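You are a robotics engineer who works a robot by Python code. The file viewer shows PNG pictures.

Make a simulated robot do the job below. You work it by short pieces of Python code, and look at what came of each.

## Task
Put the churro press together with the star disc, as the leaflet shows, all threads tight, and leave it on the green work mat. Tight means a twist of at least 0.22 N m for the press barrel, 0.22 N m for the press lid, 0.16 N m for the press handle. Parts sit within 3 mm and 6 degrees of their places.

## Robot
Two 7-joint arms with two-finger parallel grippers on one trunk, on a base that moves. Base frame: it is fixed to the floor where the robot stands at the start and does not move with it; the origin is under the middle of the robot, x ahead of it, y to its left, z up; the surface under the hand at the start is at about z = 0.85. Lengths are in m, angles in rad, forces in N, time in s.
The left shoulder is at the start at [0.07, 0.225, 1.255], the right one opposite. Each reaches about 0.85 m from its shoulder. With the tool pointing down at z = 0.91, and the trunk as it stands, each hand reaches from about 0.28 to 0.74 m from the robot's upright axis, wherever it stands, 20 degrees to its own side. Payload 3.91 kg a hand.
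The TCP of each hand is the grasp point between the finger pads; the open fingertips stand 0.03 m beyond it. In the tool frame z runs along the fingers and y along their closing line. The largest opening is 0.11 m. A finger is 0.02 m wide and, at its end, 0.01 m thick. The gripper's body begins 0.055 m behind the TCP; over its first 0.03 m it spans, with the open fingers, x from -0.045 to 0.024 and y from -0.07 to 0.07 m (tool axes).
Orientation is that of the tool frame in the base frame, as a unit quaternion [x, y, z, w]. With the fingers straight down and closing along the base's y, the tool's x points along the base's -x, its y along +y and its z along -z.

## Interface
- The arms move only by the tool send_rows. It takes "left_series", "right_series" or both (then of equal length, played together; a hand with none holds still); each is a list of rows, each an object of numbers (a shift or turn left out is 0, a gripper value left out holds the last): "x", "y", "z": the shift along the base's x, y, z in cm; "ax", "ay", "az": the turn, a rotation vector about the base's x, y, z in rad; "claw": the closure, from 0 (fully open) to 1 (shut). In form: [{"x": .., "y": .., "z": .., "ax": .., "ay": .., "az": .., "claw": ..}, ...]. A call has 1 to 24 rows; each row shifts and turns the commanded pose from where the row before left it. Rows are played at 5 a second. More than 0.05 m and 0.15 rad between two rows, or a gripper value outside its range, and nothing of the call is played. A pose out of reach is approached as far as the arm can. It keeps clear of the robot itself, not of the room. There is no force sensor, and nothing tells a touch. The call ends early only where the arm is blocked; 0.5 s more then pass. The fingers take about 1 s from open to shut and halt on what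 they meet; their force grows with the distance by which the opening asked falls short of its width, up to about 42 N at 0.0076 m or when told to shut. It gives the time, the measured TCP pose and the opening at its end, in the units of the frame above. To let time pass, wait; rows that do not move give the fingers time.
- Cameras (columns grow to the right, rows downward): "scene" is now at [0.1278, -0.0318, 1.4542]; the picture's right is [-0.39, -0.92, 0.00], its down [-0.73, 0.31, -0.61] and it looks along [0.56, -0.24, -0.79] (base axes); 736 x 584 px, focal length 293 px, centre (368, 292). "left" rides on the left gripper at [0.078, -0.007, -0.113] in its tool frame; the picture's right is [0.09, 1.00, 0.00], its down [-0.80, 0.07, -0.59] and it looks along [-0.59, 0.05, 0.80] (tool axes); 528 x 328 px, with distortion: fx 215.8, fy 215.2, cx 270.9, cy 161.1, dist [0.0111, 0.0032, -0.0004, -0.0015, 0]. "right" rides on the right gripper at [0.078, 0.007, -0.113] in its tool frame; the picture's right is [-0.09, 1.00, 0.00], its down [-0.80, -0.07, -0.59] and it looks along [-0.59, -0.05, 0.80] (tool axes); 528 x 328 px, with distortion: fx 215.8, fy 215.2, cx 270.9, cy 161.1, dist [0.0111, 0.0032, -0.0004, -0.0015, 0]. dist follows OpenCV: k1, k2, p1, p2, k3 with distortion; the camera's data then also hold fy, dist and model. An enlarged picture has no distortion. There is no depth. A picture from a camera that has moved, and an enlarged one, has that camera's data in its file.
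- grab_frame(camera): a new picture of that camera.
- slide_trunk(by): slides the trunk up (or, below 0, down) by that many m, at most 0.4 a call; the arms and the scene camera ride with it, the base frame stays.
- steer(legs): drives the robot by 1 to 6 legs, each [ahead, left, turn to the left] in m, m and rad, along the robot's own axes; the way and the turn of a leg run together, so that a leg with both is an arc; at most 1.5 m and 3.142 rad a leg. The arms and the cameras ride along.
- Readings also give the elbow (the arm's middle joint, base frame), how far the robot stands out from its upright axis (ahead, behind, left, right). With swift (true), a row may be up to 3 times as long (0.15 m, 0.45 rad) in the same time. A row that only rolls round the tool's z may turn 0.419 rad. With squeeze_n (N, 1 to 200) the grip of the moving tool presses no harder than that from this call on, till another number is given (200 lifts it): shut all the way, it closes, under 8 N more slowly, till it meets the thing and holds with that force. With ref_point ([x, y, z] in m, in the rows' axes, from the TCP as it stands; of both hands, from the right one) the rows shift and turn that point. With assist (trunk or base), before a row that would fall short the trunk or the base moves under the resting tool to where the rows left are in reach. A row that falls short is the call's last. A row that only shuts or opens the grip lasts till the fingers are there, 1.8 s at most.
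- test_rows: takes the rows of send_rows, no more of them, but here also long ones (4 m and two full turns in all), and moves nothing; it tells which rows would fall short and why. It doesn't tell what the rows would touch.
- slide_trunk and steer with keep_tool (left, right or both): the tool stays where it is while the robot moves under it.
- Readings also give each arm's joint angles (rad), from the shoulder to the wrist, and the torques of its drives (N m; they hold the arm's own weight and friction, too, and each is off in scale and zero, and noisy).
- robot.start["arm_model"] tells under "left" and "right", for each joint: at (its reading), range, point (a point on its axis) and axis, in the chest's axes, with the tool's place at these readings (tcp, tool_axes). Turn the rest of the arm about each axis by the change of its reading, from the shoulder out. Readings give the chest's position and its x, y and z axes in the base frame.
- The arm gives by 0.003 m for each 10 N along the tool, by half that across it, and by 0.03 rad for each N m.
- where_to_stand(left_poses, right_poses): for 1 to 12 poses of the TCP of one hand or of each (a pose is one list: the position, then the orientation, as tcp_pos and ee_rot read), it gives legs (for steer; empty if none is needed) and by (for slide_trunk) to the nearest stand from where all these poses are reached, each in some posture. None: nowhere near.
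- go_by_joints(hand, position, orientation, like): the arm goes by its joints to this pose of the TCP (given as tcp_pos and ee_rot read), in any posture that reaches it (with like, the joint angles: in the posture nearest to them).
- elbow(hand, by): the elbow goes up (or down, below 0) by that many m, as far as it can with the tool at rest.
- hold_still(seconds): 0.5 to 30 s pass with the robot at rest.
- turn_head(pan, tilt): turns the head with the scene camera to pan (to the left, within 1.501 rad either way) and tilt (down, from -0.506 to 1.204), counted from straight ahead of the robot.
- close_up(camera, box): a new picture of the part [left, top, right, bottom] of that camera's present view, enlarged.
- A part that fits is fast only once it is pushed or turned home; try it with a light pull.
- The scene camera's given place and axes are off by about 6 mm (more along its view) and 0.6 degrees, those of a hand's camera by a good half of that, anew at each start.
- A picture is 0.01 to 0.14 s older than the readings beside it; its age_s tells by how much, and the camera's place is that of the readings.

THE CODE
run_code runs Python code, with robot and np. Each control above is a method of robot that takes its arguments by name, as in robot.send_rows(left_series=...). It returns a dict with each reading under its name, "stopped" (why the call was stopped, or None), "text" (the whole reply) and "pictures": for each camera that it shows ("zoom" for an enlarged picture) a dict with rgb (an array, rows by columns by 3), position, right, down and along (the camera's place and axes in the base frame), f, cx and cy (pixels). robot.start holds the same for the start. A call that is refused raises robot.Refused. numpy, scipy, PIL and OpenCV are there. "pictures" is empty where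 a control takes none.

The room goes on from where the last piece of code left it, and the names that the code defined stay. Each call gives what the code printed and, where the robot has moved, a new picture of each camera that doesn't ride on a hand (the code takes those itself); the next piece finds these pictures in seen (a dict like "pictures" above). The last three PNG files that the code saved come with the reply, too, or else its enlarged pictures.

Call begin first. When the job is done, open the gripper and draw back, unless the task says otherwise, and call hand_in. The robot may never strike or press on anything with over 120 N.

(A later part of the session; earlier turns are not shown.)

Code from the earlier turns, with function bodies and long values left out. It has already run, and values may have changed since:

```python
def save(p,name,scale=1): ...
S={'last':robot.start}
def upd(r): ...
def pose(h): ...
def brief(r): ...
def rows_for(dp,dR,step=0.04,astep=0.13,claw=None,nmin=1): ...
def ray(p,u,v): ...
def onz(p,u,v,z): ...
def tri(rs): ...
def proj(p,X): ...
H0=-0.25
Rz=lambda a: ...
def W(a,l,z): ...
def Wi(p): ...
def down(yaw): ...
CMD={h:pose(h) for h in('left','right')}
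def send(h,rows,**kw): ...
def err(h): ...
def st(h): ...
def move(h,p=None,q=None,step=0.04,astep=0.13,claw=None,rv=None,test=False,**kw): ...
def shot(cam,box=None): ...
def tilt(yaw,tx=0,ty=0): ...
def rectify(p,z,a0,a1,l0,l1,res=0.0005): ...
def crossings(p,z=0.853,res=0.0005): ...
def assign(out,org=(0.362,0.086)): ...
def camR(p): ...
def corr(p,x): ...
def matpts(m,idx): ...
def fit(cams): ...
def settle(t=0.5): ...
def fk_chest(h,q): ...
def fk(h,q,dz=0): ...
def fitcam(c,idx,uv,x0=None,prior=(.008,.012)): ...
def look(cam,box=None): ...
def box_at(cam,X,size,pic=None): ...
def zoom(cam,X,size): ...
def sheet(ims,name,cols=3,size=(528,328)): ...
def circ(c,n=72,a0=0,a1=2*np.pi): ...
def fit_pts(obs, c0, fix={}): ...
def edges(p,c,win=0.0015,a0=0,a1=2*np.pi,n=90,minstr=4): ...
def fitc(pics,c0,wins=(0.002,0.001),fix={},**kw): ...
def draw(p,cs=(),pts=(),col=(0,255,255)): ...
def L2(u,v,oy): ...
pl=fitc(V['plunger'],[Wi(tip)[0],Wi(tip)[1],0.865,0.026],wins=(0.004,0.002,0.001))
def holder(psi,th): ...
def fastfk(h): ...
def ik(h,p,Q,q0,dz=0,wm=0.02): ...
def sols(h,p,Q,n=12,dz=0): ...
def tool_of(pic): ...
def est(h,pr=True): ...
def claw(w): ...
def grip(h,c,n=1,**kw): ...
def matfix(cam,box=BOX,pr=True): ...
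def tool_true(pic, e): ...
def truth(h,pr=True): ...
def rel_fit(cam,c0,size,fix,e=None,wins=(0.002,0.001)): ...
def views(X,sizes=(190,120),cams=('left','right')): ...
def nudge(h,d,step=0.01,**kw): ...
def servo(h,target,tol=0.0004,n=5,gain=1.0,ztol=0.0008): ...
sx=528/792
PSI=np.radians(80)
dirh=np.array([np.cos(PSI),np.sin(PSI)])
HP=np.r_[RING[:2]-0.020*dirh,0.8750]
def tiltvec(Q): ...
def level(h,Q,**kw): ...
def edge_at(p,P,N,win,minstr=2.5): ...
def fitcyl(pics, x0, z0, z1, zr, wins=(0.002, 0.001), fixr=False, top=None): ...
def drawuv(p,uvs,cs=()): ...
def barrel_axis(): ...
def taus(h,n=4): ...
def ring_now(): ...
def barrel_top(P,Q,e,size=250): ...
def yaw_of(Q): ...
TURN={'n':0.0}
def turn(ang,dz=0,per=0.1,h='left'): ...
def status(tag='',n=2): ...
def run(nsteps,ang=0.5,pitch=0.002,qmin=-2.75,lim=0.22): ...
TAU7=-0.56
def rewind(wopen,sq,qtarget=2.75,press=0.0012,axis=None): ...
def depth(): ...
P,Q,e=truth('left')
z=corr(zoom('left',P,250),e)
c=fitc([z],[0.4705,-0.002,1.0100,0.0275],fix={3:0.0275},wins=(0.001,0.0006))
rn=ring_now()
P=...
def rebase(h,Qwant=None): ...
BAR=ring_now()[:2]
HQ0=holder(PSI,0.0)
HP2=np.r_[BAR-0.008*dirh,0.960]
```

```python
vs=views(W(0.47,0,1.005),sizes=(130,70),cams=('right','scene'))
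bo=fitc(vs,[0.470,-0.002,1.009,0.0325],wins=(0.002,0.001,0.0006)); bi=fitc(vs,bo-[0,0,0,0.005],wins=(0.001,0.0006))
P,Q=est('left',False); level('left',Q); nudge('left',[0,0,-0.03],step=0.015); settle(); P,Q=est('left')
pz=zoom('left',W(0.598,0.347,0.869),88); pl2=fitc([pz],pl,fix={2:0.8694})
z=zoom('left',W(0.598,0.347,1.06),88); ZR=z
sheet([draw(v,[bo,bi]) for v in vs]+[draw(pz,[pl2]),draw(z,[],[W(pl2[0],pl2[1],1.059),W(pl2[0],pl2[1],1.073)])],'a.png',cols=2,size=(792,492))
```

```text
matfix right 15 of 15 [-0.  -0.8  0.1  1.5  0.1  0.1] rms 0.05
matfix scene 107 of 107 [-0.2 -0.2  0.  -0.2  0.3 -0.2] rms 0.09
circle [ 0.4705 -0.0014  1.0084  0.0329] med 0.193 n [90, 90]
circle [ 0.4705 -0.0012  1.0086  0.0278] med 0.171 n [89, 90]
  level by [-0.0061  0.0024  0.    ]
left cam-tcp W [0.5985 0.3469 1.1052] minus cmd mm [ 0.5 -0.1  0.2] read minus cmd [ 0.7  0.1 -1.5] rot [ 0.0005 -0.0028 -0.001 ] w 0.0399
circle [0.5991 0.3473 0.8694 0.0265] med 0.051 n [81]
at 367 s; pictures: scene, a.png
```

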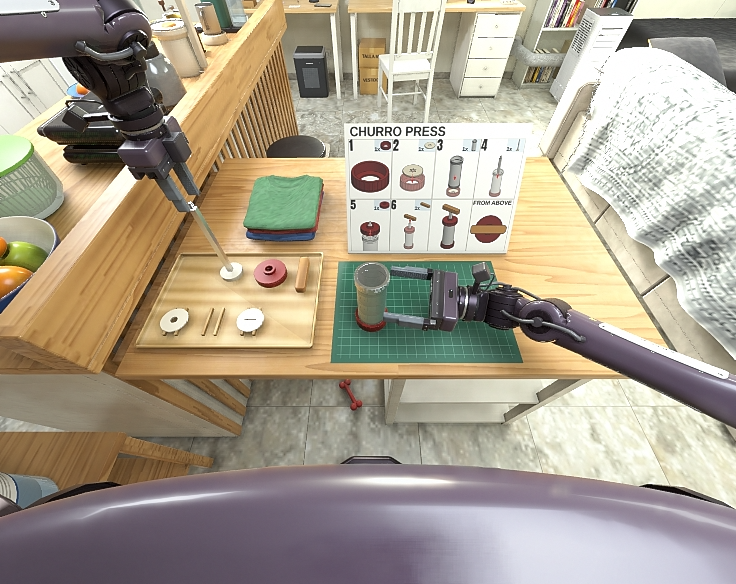

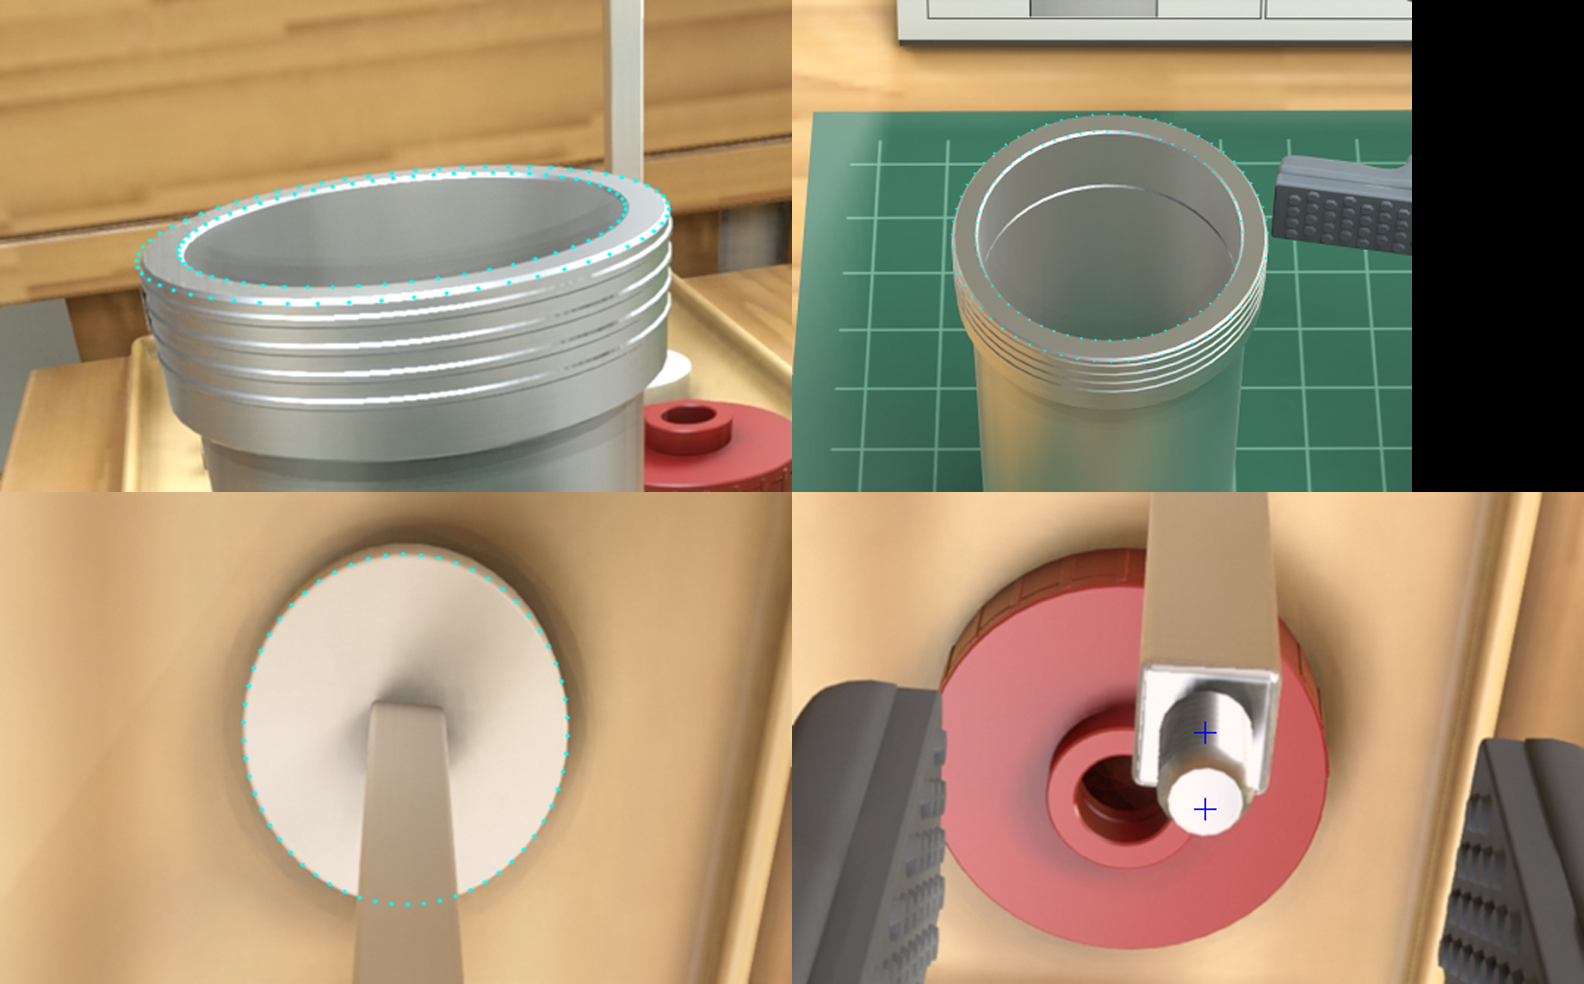

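```python
BARTOP=np.array([0.4705,-0.0013,1.0085])
cs=np.array([Wi(onz(ZR,(u-792)*sx,(v-492)*sx,1.0585)) for u,v in [(1141,661),(1280,672),(1268,792),(1133,785)]]); print(cs,cs.mean(0))
for i in range(4):
    d=cs[(i+1)%4]-cs[i]; print(np.linalg.norm(d),np.arctan2(d[1],d[0]))
print(Wi(onz(ZR,(1205-792)*sx,(802-492)*sx,1.0725)),yaw_of(Q))
off=cs.mean(0)-Wi(P); print(off)
nudge('left',[off[0]-0.0004,off[1],-0.03],step=0.012); nudge('left',[0,0,-0.025],step=0.012); settle(); P,Q=est('left'); print(Rz(-H0).apply(tiltvec(Q)))
pz=zoom('left',W(0.598,0.347,0.869),88); pl2=fitc([pz],pl,fix={2:0.8694}); print('piston in tool',1000*Q.inv().apply(W(*pl2[:3])-P))
z=zoom('left',W(0.598,0.347,1.05),130)
sheet([draw(z,[],[P+Q.apply([0,0.0004,-0.0085]),P+Q.apply([0,0.0004,-0.0225])]),zoom('scene',W(0.598,0.347,1.05),100)],'a.png',cols=2,size=(792,492))
```

```text
[[0.5932 0.3531 1.0585]
 [0.605  0.3532 1.0585]
 [0.6052 0.3418 1.0585]
 [0.5933 0.3414 1.0585]] [0.5992 0.3474 1.0585]
0.011799223782213505 0.007364002692017999
0.011331292338009532 -1.549951371216453
0.011920008769174241 -3.107539146317613
0.011648420349081975 1.5812691028169745
[0.5991 0.3477 1.0725] -1.5718524975182349
[ 0.0006  0.0005 -0.0467]
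left cam-tcp W [0.5979 0.3475 1.0504] minus cmd mm [-0.3  0.1  0.4] read minus cmd [ 0.1 -0.3 -1.8] rot [ 0.0022 -0.003  -0.0014] w 0.0399
[0.004  0.0006 0.    ]
circle [0.599  0.348  0.8694 0.0264] med 0.041 n [81]
piston in tool [  1.1575   0.9847 181.0122]
at 370 s; pictures: scene, a.png
```

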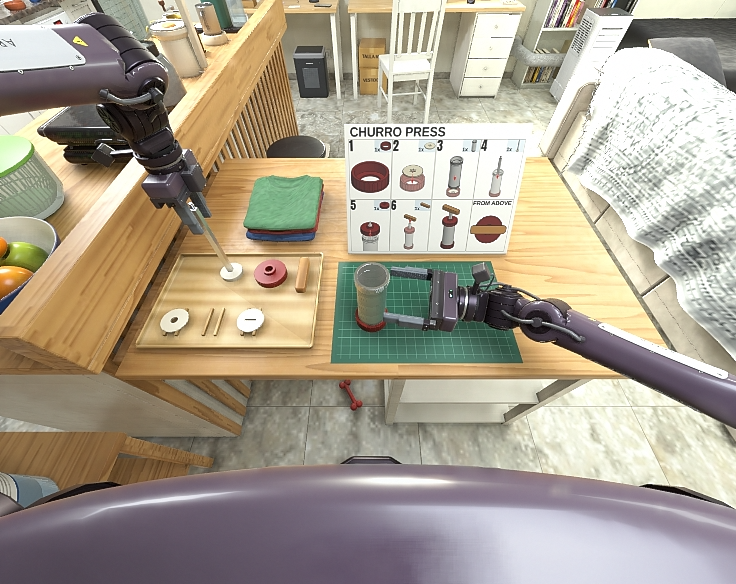

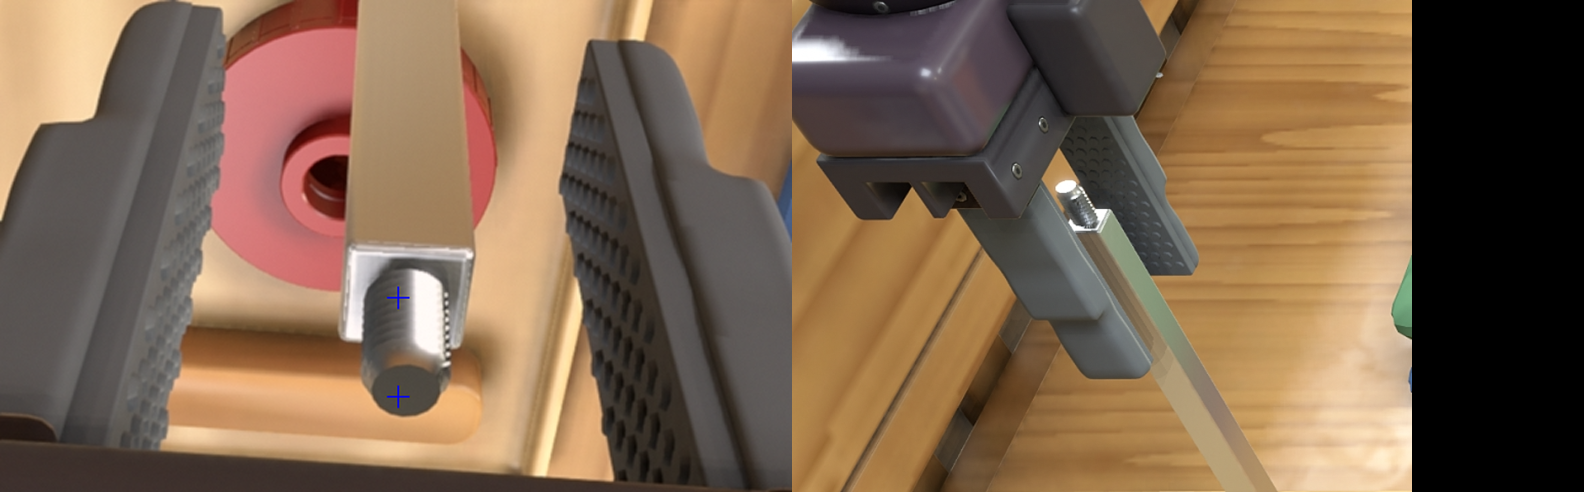

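```python
nudge('left',[0.0007,0.0,0]); grip('left',1.0,squeeze_n=25); settle(); est('left')
nudge('left',[0,0,0.05],step=0.012); settle(); P,Q=est('left'); st('left')
pz=zoom('left',P-[0,0,0.181],88); pl2=fitc([pz],np.r_[Wi(P+Q.apply([0.001,0.0005,0.181])),0.0264],fix={3:0.0264}); PT=Q.inv().apply(W(*pl2[:3])-P); print('piston in tool',1000*PT)
move('left',W(0.50,0.25,1.16),step=0.025)
p0=CMD['left'][0]
rows=rows_for(W(0.48,0.15,1.225)-p0,[0,0,0])+rows_for(W(0.47,0.0,1.225)-W(0.48,0.15,1.225),[0,0,0])
print(robot.test_rows(left_series=rows)['text']); st('left')
sheet([draw(pz,[pl2]),look('left')],'a.png',cols=2,size=(792,492))
```

```text
left cam-tcp W [0.5996 0.3494 1.0511] minus cmd mm [0.7 1.9 1.1] read minus cmd [-0.1  1.  -1.2] rot [ 0.0014 -0.0029  0.0036] w 0.0113
left cam-tcp W [0.599  0.3475 1.1014] minus cmd mm [0.  0.  1.4] read minus cmd [ 0.7 -1.3 -0.8] rot [ 0.0011 -0.003   0.0044] w 0.0113
left t 374.5 W [0.5996 0.3462 1.0992] err mm [ 0.3 -1.4 -0.8] rot [ 0.001 -0.002  0.005] w 0.0113 
   q [2.19, 0.536, -2.473, 1.124, -1.306, 0.705, 0.454] tau [19.3, -1.49, 4.56, -5.93, -0.2, -0.16, -0.5] elb [0.297 0.366 1.392]
circle [0.5996 0.3473 0.9193 0.0264] med 0.069 n [81]
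piston in tool [  0.6963   0.5029 182.0603]
every row is in reach
left t 376.4 W [0.5009 0.2509 1.1587] err mm [ 1.1  0.7 -1.3] rot [ 0.001 -0.002  0.006] w 0.0113 
   q [2.485, 0.644, -2.335, 1.677, -1.377, 0.67, 0.833] tau [14.83, -1.77, 6.02, -5.47, -0.17, -0.18, -0.56] elb [0.237 0.392 1.438]
at 376 s; pictures: scene, a.png
```

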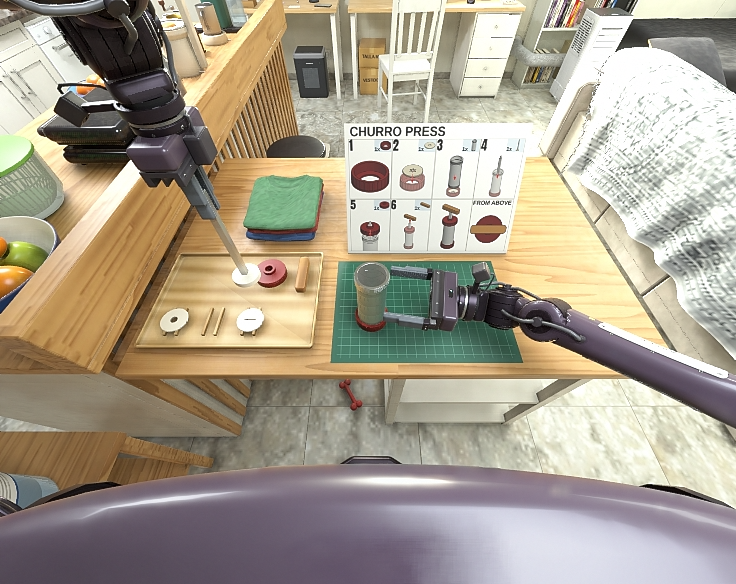

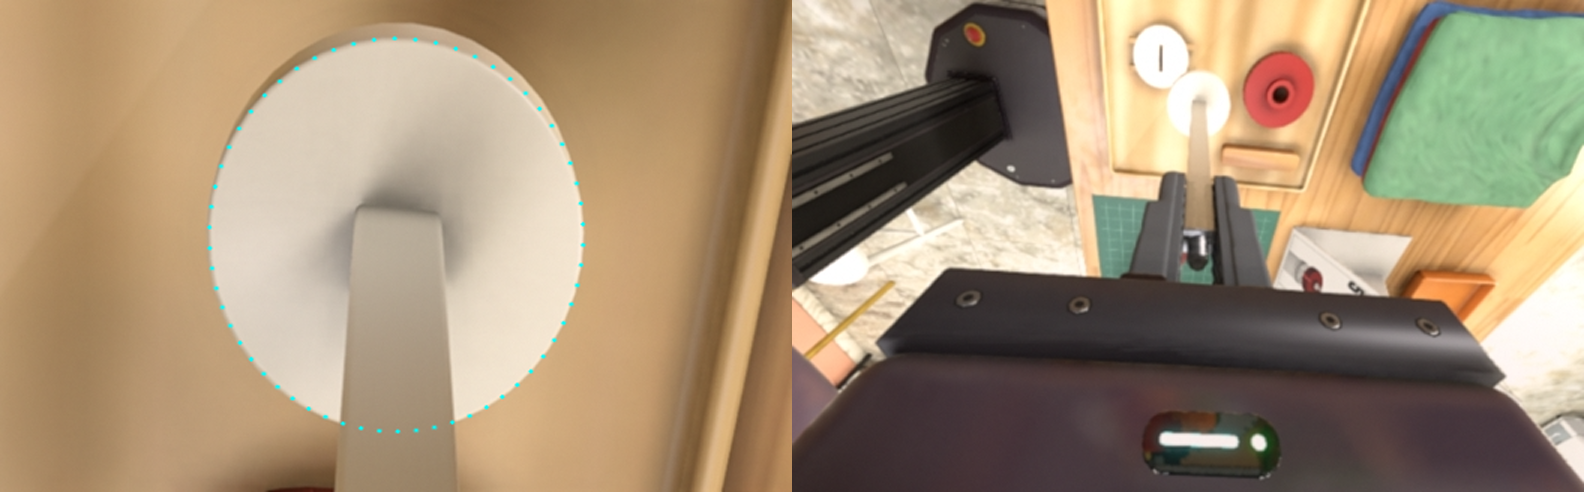

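```python
move('left',W(0.48,0.15,1.225),rv=[0,0,-0.18],step=0.03); move('left',W(0.4705,-0.0013,1.225),step=0.025); move('left',W(0.4705,-0.0013,1.215),step=0.01); settle(); est('left'); st('left')
def piston_meas():
    P,Q,e=truth('left'); g=Wi(P+Q.apply(PT))
    vs=views(W(g[0],g[1],1.018),sizes=(100,150,70),cams=('left','right','scene'))
    c=fitc(vs,np.r_[g,0.0264],wins=(0.0015,0.0008)); print('pred',g,'piston-barrel mm',(1000*(c[:3]-BARTOP)).round(1),'tilt',Rz(-H0).apply(tiltvec(Q)))
    sheet([draw(v,[c,np.r_[BARTOP,0.0328]]) for v in vs],'a.png',cols=2,size=(792,492)); return c,P,Q
c,P,Q=piston_meas()
```

```text
left cam-tcp W [ 0.4711 -0.0007  1.2163] minus cmd mm [0.6 0.6 1.3] read minus cmd [ 0.4 -0.6 -0.3] rot [-0.003  -0.0032  0.0033] w 0.0113
left t 382.1 W [ 0.4709 -0.0019  1.2147] err mm [ 0.2 -0.6 -0.3] rot [-0.003 -0.005  0.005] w 0.0113 
   q [2.515, 0.073, -2.108, 1.501, -1.211, 0.965, 1.176] tau [14.6, 6.44, 3.41, -7.15, -0.16, -0.11, -0.56] elb [0.257 0.231 1.49 ]
matfix left 118 of 118 [ 0.5  0.  -0.6  1.3  1.4  0.3] rms 0.08
left TRUE W [ 0.4718 -0.0003  1.2167] minus cmd [1.3 1.  1.7] rot [-0.0019 -0.0046  0.0039]
matfix left 118 of 118 [ 0.5 -0.  -0.7  1.2  1.4  0.4] rms 0.08
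matfix right 15 of 15 [ 0.2 -0.5  0.   1.1  0.5 -1. ] rms 0.04
matfix scene 107 of 108 [ 0.1  0.1 -0.1  0.2 -0.1  0. ] rms 0.09
circle [ 0.4724 -0.0011  1.0346  0.0266] med 0.183 n [82, 19, 38]
pred [ 0.4727 -0.001   1.0346] piston-barrel mm [ 1.9  0.2 26.1] tilt [0.0075 0.0012 0.    ]
at 382 s; pictures: scene, a.png
```

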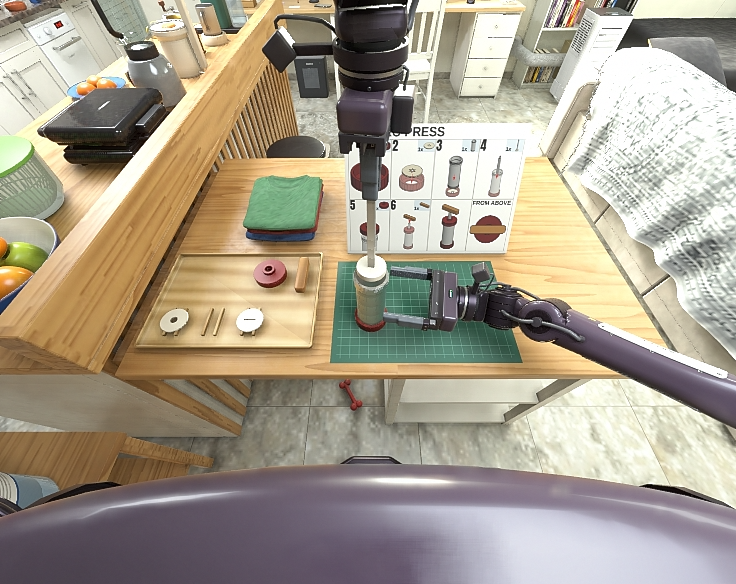

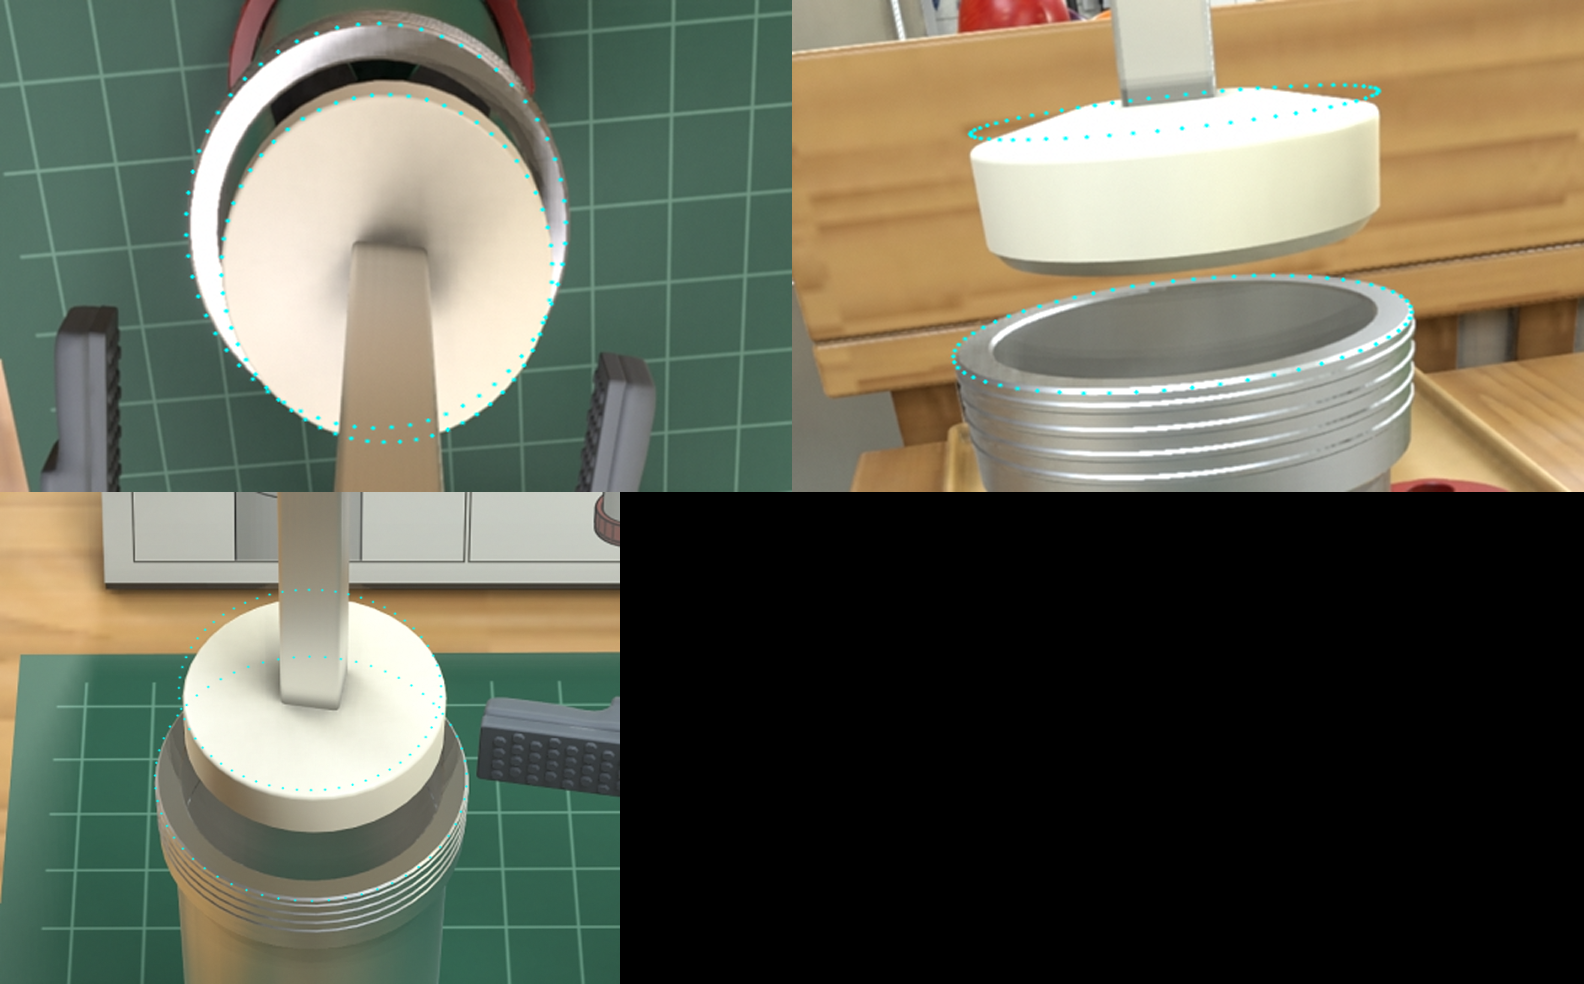

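```python
PT=PT+np.array([-0.0008,0,0.0028]); c,P,Q=piston_meas(); PT=Q.inv().apply(W(*c[:3])-P); print(PT)
d=BARTOP-c[:3]
move('left',CMD['left'][0]+Rz(H0).apply([d[0],d[1]-0.0009,-0.006]),rv=Rz(H0).apply([0.005,0,0])); settle()
c,P,Q=piston_meas()
```

```text
matfix left 118 of 118 [ 0.5 -0.  -0.6  1.2  1.4  0.4] rms 0.07
left TRUE W [ 0.4718 -0.0002  1.2167] minus cmd [1.3 1.1 1.7] rot [-0.0019 -0.0046  0.0038]
matfix left 117 of 118 [ 0.5 -0.  -0.6  1.2  1.5  0.4] rms 0.08
matfix right 15 of 15 [ 0.2 -0.5  0.   1.2  0.5 -0.9] rms 0.04
matfix scene 107 of 107 [ 0.1  0.1 -0.1  0.2 -0.1  0. ] rms 0.09
circle [ 0.4722 -0.002   1.032   0.0268] med 0.093 n [82, 30, 83]
pred [ 0.4725 -0.0018  1.0318] piston-barrel mm [ 1.7 -0.7 23.5] tilt [0.0076 0.0012 0.    ]
[-0.0003  0.0002  0.1847]
matfix left 116 of 117 [ 0.4 -0.8 -1.2  0.5  1.2  0.6] rms 0.07
left TRUE W [ 0.4689 -0.0005  1.2102] minus cmd [0.1 1.1 1.2] rot [ 0.0037 -0.0047  0.0037]
matfix left 115 of 118 [ 0.4 -0.8 -1.2  0.4  1.2  0.6] rms 0.07
matfix right 15 of 15 [ 0.2 -0.5  0.1  1.1  0.4 -1. ] rms 0.04
matfix scene 107 of 108 [ 0.1  0.1 -0.1  0.1 -0.   0. ] rms 0.09
circle [ 0.4693 -0.0001  1.0256  0.0268] med 0.127 n [82, 62, 83]
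pred [ 0.4693 -0.0002  1.0255] piston-barrel mm [-1.2  1.2 17.1] tilt [-0.0031  0.0012  0.    ]
at 383 s; pictures: scene, a.png
```

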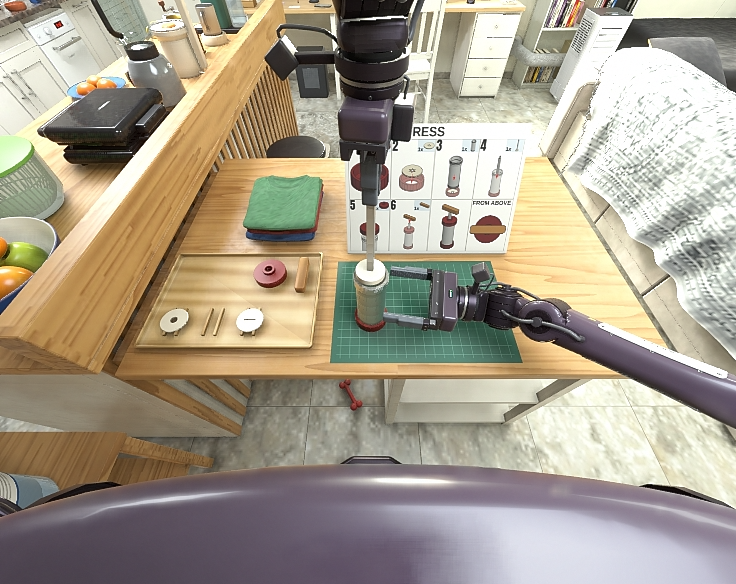

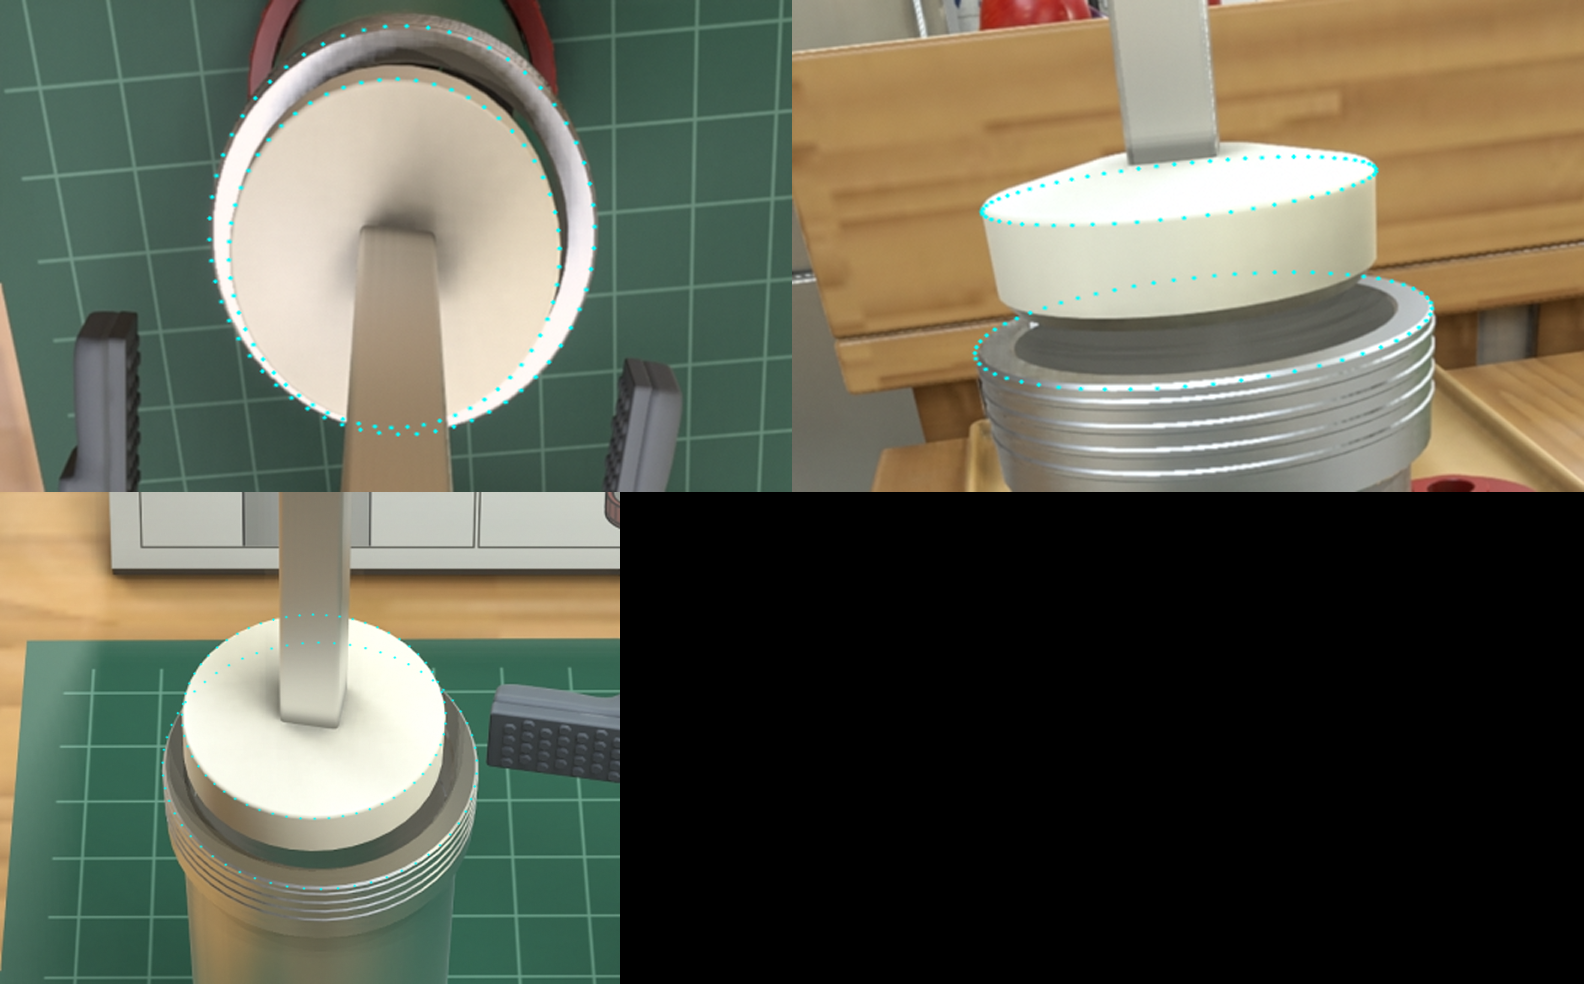

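```python
nudge('left',[0.0009,-0.001,-0.003]); settle(); c,P,Q=piston_meas()
d=BARTOP-c[:3]
if np.linalg.norm(d[:2])>0.0007:
    nudge('left',[0.8*d[0],0.8*d[1],-0.001]); settle(); c,P,Q=piston_meas(); d=BARTOP-c[:3]
if np.linalg.norm(d[:2])<0.0012:
    nudge('left',[0,0,-0.008],step=0.003); settle(); st('left'); c,P,Q=piston_meas()
```

```text
matfix left 117 of 118 [-0.9 -1.2 -0.5 -0.7 -1.4  0.4] rms 0.07
left TRUE W [ 0.4698 -0.0007  1.2073] minus cmd [0.1 1.8 1.3] rot [ 0.0035 -0.0036  0.0036]
matfix left 116 of 117 [-0.9 -1.2 -0.5 -0.7 -1.5  0.4] rms 0.07
matfix right 15 of 15 [ 0.2 -0.5  0.1  1.1  0.6 -0.9] rms 0.04
matfix scene 107 of 107 [ 0.1  0.1 -0.1  0.1 -0.1  0. ] rms 0.09
circle [ 0.47   -0.0004  1.0226  0.0268] med 0.133 n [82, 59, 83]
pred [ 0.47   -0.0005  1.0227] piston-barrel mm [-0.5  0.9 14.1] tilt [-0.0028  0.0001  0.    ]
matfix left 117 of 117 [ 0.1 -0.4 -1.5  1.   0.7 -1.1] rms 0.07
left TRUE W [ 0.47   -0.002   1.2063] minus cmd [-0.   1.3  1.3] rot [ 0.0035 -0.0044  0.0038]
matfix left 117 of 118 [ 0.1 -0.4 -1.5  0.8  0.6 -1.1] rms 0.07
matfix right 14 of 14 [ 0.1 -0.5  0.1  1.1  0.4 -1. ] rms 0.03
matfix scene 107 of 108 [ 0.1  0.1 -0.1  0.2 -0.1  0.1] rms 0.09
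circle [ 0.4704 -0.0017  1.0217  0.0268] med 0.124 n [81, 64, 83]
pred [ 0.4704 -0.0018  1.0217] piston-barrel mm [-0.1 -0.4 13.2] tilt [-0.0029  0.001   0.    ]
left t 386.4 W [ 0.4688 -0.003   1.1961] err mm [-1.1  0.6 -0.9] rot [ 0.003 -0.004  0.005] w 0.0113 
   q [2.482, 0.084, -2.093, 1.536, -1.199, 0.915, 1.211] tau [14.76, 6.28, 3.94, -7.42, -0.17, -0.05, -0.51] elb [0.263 0.23  1.481]
matfix left 116 of 116 [ 0.5 -1.5 -0.8  1.4  0.6  0.2] rms 0.07
left TRUE W [ 0.4691 -0.0013  1.1986] minus cmd [-0.9  1.9  1.6] rot [ 0.0029 -0.006   0.0037]
matfix left 116 of 117 [ 0.5 -1.5 -0.8  1.3  0.5  0.2] rms 0.07
matfix right 15 of 15 [ 0.1 -0.5  0.   1.2  0.4 -0.9] rms 0.04
matfix scene 107 of 108 [ 0.   0.  -0.   0.1 -0.1 -0. ] rms 0.09
circle [ 0.4699 -0.0011  1.0141  0.0268] med 0.147 n [82, 69, 83]
pred [ 0.4698 -0.0012  1.014 ] piston-barrel mm [-0.6  0.2  5.6] tilt [-0.0022  0.0026  0.    ]
at 386 s; pictures: scene, a.png
```

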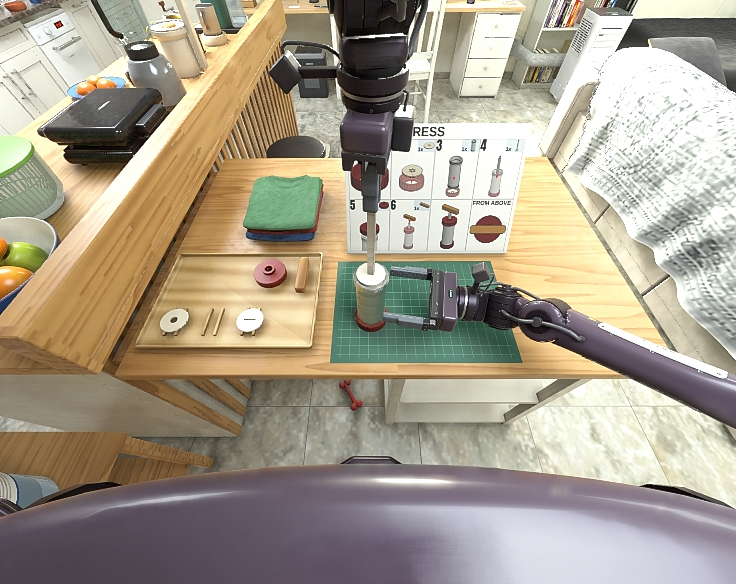

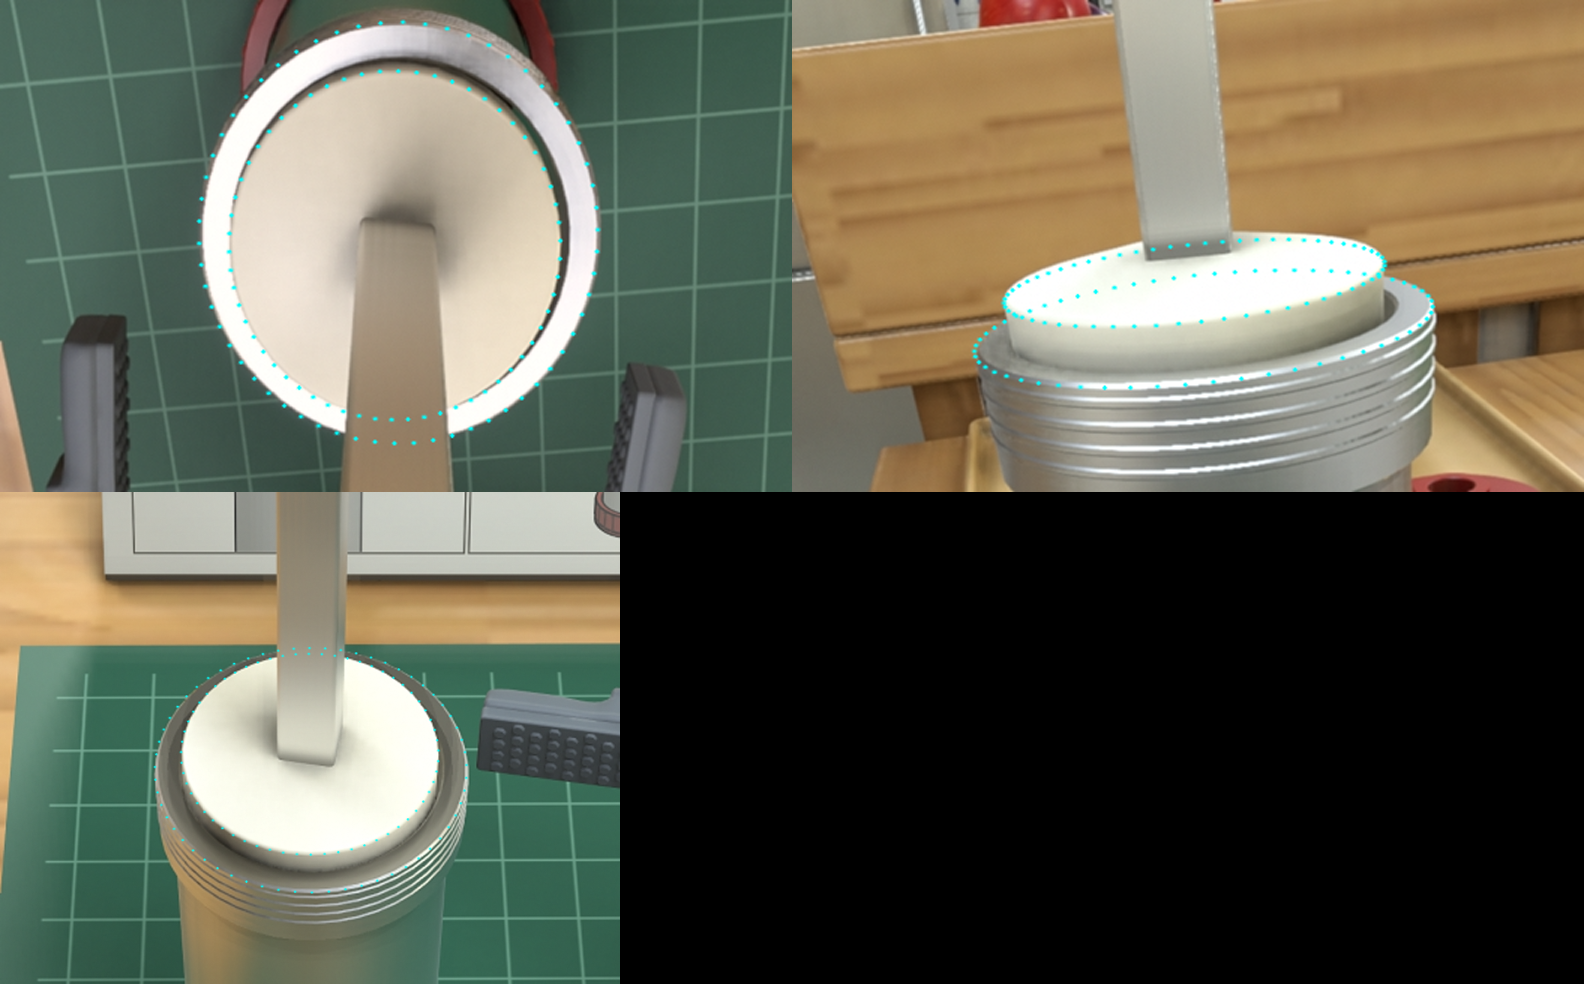

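```python
for zt in (1.185,1.17,1.145,1.12,1.095,1.07,1.060,1.056,1.054,1.052):
    P,Q,e=truth('left',False); g=Wi(P+Q.apply(PT)); d=BARTOP[:2]-g[:2]
    nudge('left',[0.7*d[0],0.7*d[1],zt-P[2]],step=0.005); settle(); P,Q,e=truth('left',False); g=Wi(P+Q.apply(PT))
    print(zt,'TCP',Wi(P),'piston off',(1000*(g[:2]-BARTOP[:2])).round(1),S['last']['left_joint torques'])
    if P[2]-zt>0.0015: print('resists'); break
z=zoom('left',P,130)
sheet([draw(z,[],[P+Q.apply([0,0.0004,-0.0085]),P+Q.apply([0,0.0004,-0.0225])]),look('right'),zoom('scene',W(0.47,0,0.98),140)],'a.png',cols=2,size=(792,492))
```

```text
1.185 TCP [ 0.4705 -0.0016  1.1848] piston off [ 0.4 -0.1] [14.44, 5.53, 4.32, -6.82, -0.11, -0.14, -0.53]
1.17 TCP [ 0.4705 -0.002   1.1704] piston off [ 0.3 -0.5] [14.6, 5.19, 4.4, -7.0, -0.18, -0.08, -0.61]
1.145 TCP [ 0.4693 -0.0018  1.145 ] piston off [-0.7 -0.3] [15.6, 5.85, 4.77, -6.22, -0.19, 0.01, -0.56]
1.12 TCP [ 0.4702 -0.0007  1.12  ] piston off [0.1 0.4] [15.33, 4.67, 5.21, -6.1, -0.31, -0.07, -0.58]
1.095 TCP [ 0.4712 -0.0002  1.0947] piston off [0.8 0.8] [15.73, 4.76, 5.01, -6.03, -0.33, -0.07, -0.56]
1.07 TCP [ 0.4706 -0.0016  1.0697] piston off [ 0.5 -0.1] [16.07, 4.56, 5.32, -5.75, -0.18, -0.07, -0.63]
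1.06 TCP [ 0.4701 -0.0013  1.0592] piston off [-0.   0.2] [16.01, 4.74, 5.05, -5.84, -0.16, -0.05, -0.56]
1.056 TCP [ 0.4714 -0.0016  1.0555] piston off [ 1.1 -0.1] [15.81, 4.75, 5.32, -5.64, -0.15, -0.08, -0.56]
1.054 TCP [ 0.4709 -0.0016  1.0554] piston off [ 1.1 -0.1] [14.86, 3.93, 5.37, -4.56, -0.05, 0.05, -0.54]
1.052 TCP [ 0.4698 -0.002   1.0553] piston off [ 0.8 -0.2] [11.34, 2.23, 3.91, -3.23, 0.22, 0.28, -0.6]
resists
at 402 s; pictures: scene, a.png
```

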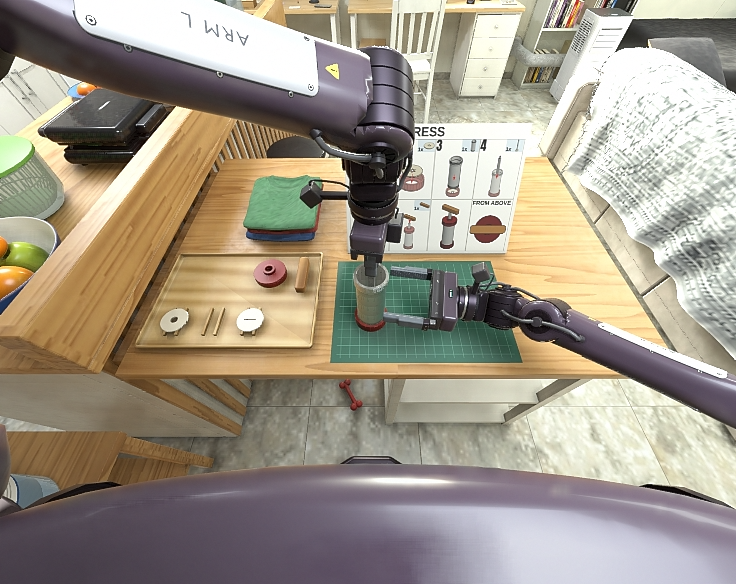

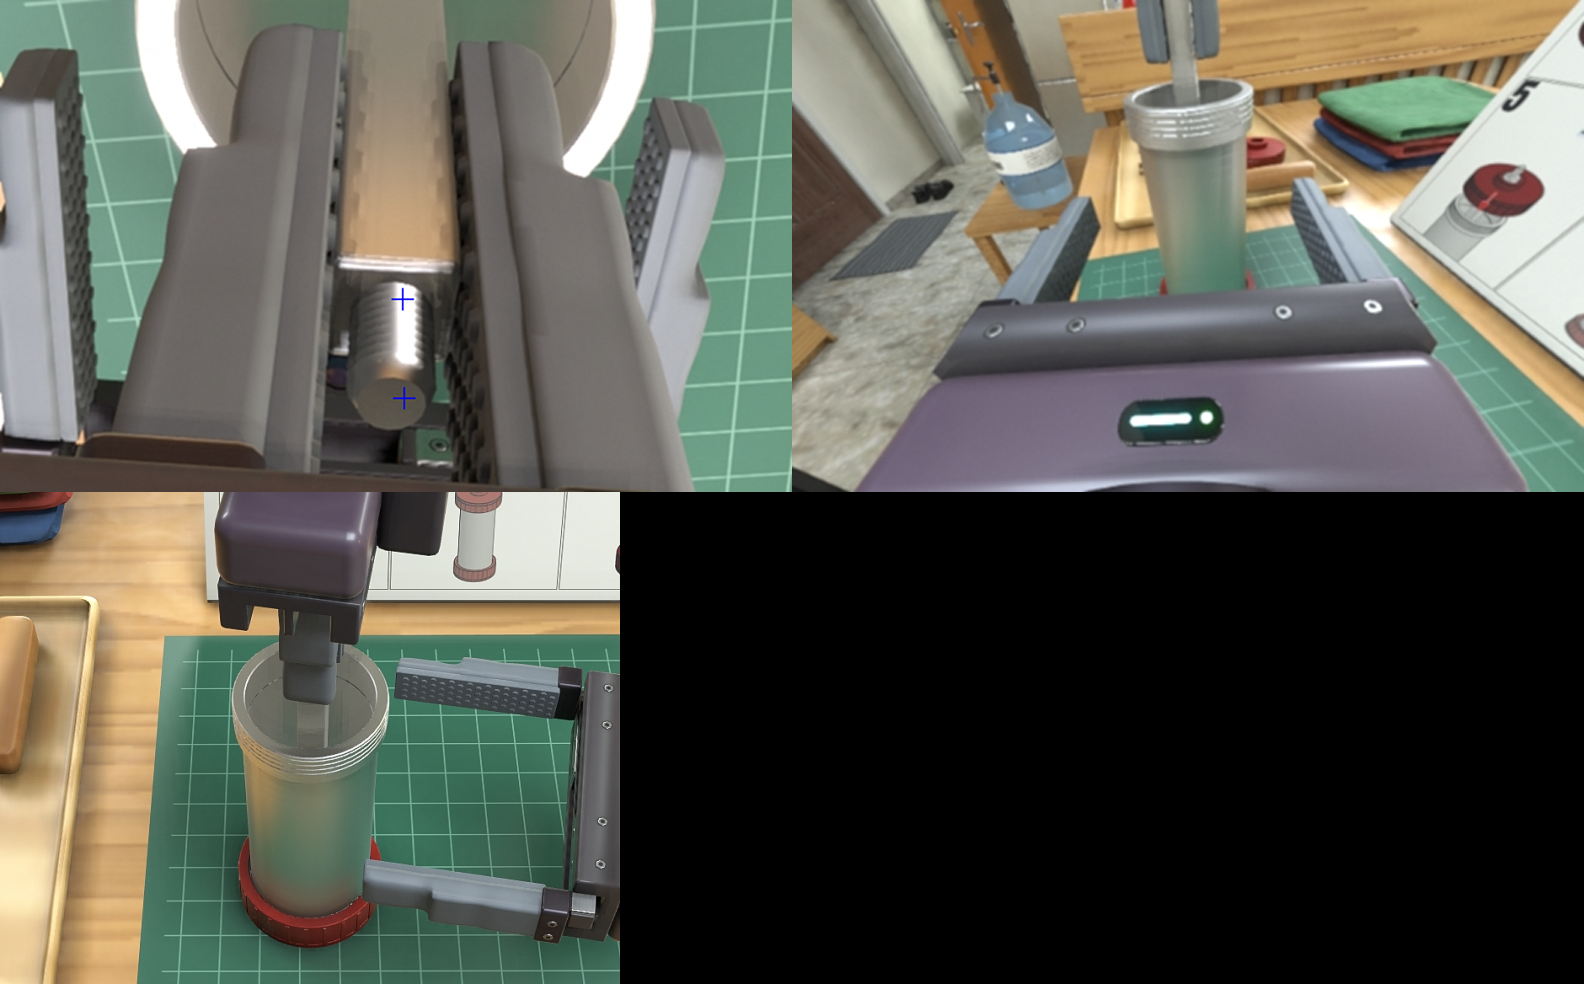

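```python
nudge('left',[0,0,0.004]); grip('left',claw(0.035)); nudge('left',[0,0,0.08],step=0.02); settle(); rebase('left')
move('left',W(0.50,0.18,1.13),down(-0.8)); grip('left',claw(0.096)); move('left',W(0.585,0.249,1.0),down(0)); move('left',W(0.5935,0.249,0.94),step=0.02); settle(); est('left'); st('left')
vs=views(W(0.47,0,1.005),sizes=(130,70),cams=('right','scene'))
bo=fitc(vs,np.r_[BARTOP,0.0328],wins=(0.002,0.001,0.0006)); BARTOP=bo[:3].copy()
HP2=np.r_[BARTOP[:2]-0.008*dirh,0.960]
move('right',W(*HP2),step=0.015); settle(); est('right'); 
P,Q,e=truth('right'); print(Rz(-H0).apply((HQ0*Q.inv()).as_rotvec()))
l1,z,off=rel_fit('left',[0.5935,0.2488,0.873,0.0386],200,{3:0.0386})
sheet([draw(z,[l1]),look('right'),zoom('scene',W(0.47,0,0.98),140)],'a.png',cols=2,size=(792,492))
```

```text
left cam-tcp W [0.5961 0.246  0.9404] minus cmd mm [ 2.6 -3.   0.4] read minus cmd [ 2.9 -2.3 -4.1] rot [-0.0006 -0.0035 -0.0019] w 0.0964
left t 412.8 W [0.5964 0.2467 0.9359] err mm [ 2.2 -2.9 -4.1] rot [-0.002 -0.002 -0.001] w 0.0964 
   q [1.801, 0.508, -2.196, 1.21, -1.147, 0.361, 2.295] tau [19.36, 0.22, 6.13, -3.46, -0.16, 0.04, -0.62] elb [0.337 0.354 1.3  ]
matfix right 15 of 15 [ 0.8 -0.2  0.2  0.8  1.6  0.6] rms 0.03
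matfix scene 107 of 107 [-0.1 -0.2  0.  -0.3  0.2 -0.1] rms 0.09
circle [ 0.4706 -0.0011  1.0085  0.0329] med 0.197 n [84, 84]
right cam-tcp W [ 0.4675 -0.0091  0.9611] minus cmd mm [-1.7 -0.1  1.1] read minus cmd [-3.3 -1.3  1.9] rot [-0.0001 -0.003   0.0012] w 0.0998
matfix right 2 of 2 [ 0.1 -0.6  0.   1.   0.2 -0.3] rms 0.02
right TRUE W [ 0.4677 -0.0087  0.9617] minus cmd [-1.5  0.3  1.7] rot [ 0.0008 -0.0035  0.0012]
[-0.0008  0.0035 -0.0012]
circle [0.5917 0.2482 0.8759 0.0386] med 0.078 n [90]
   target-TCP (a,l,z) mm [ -4.5   2.1 -64.5] tool [ 4.8  2.1 64.5]
at 415 s; pictures: scene, a.png
```

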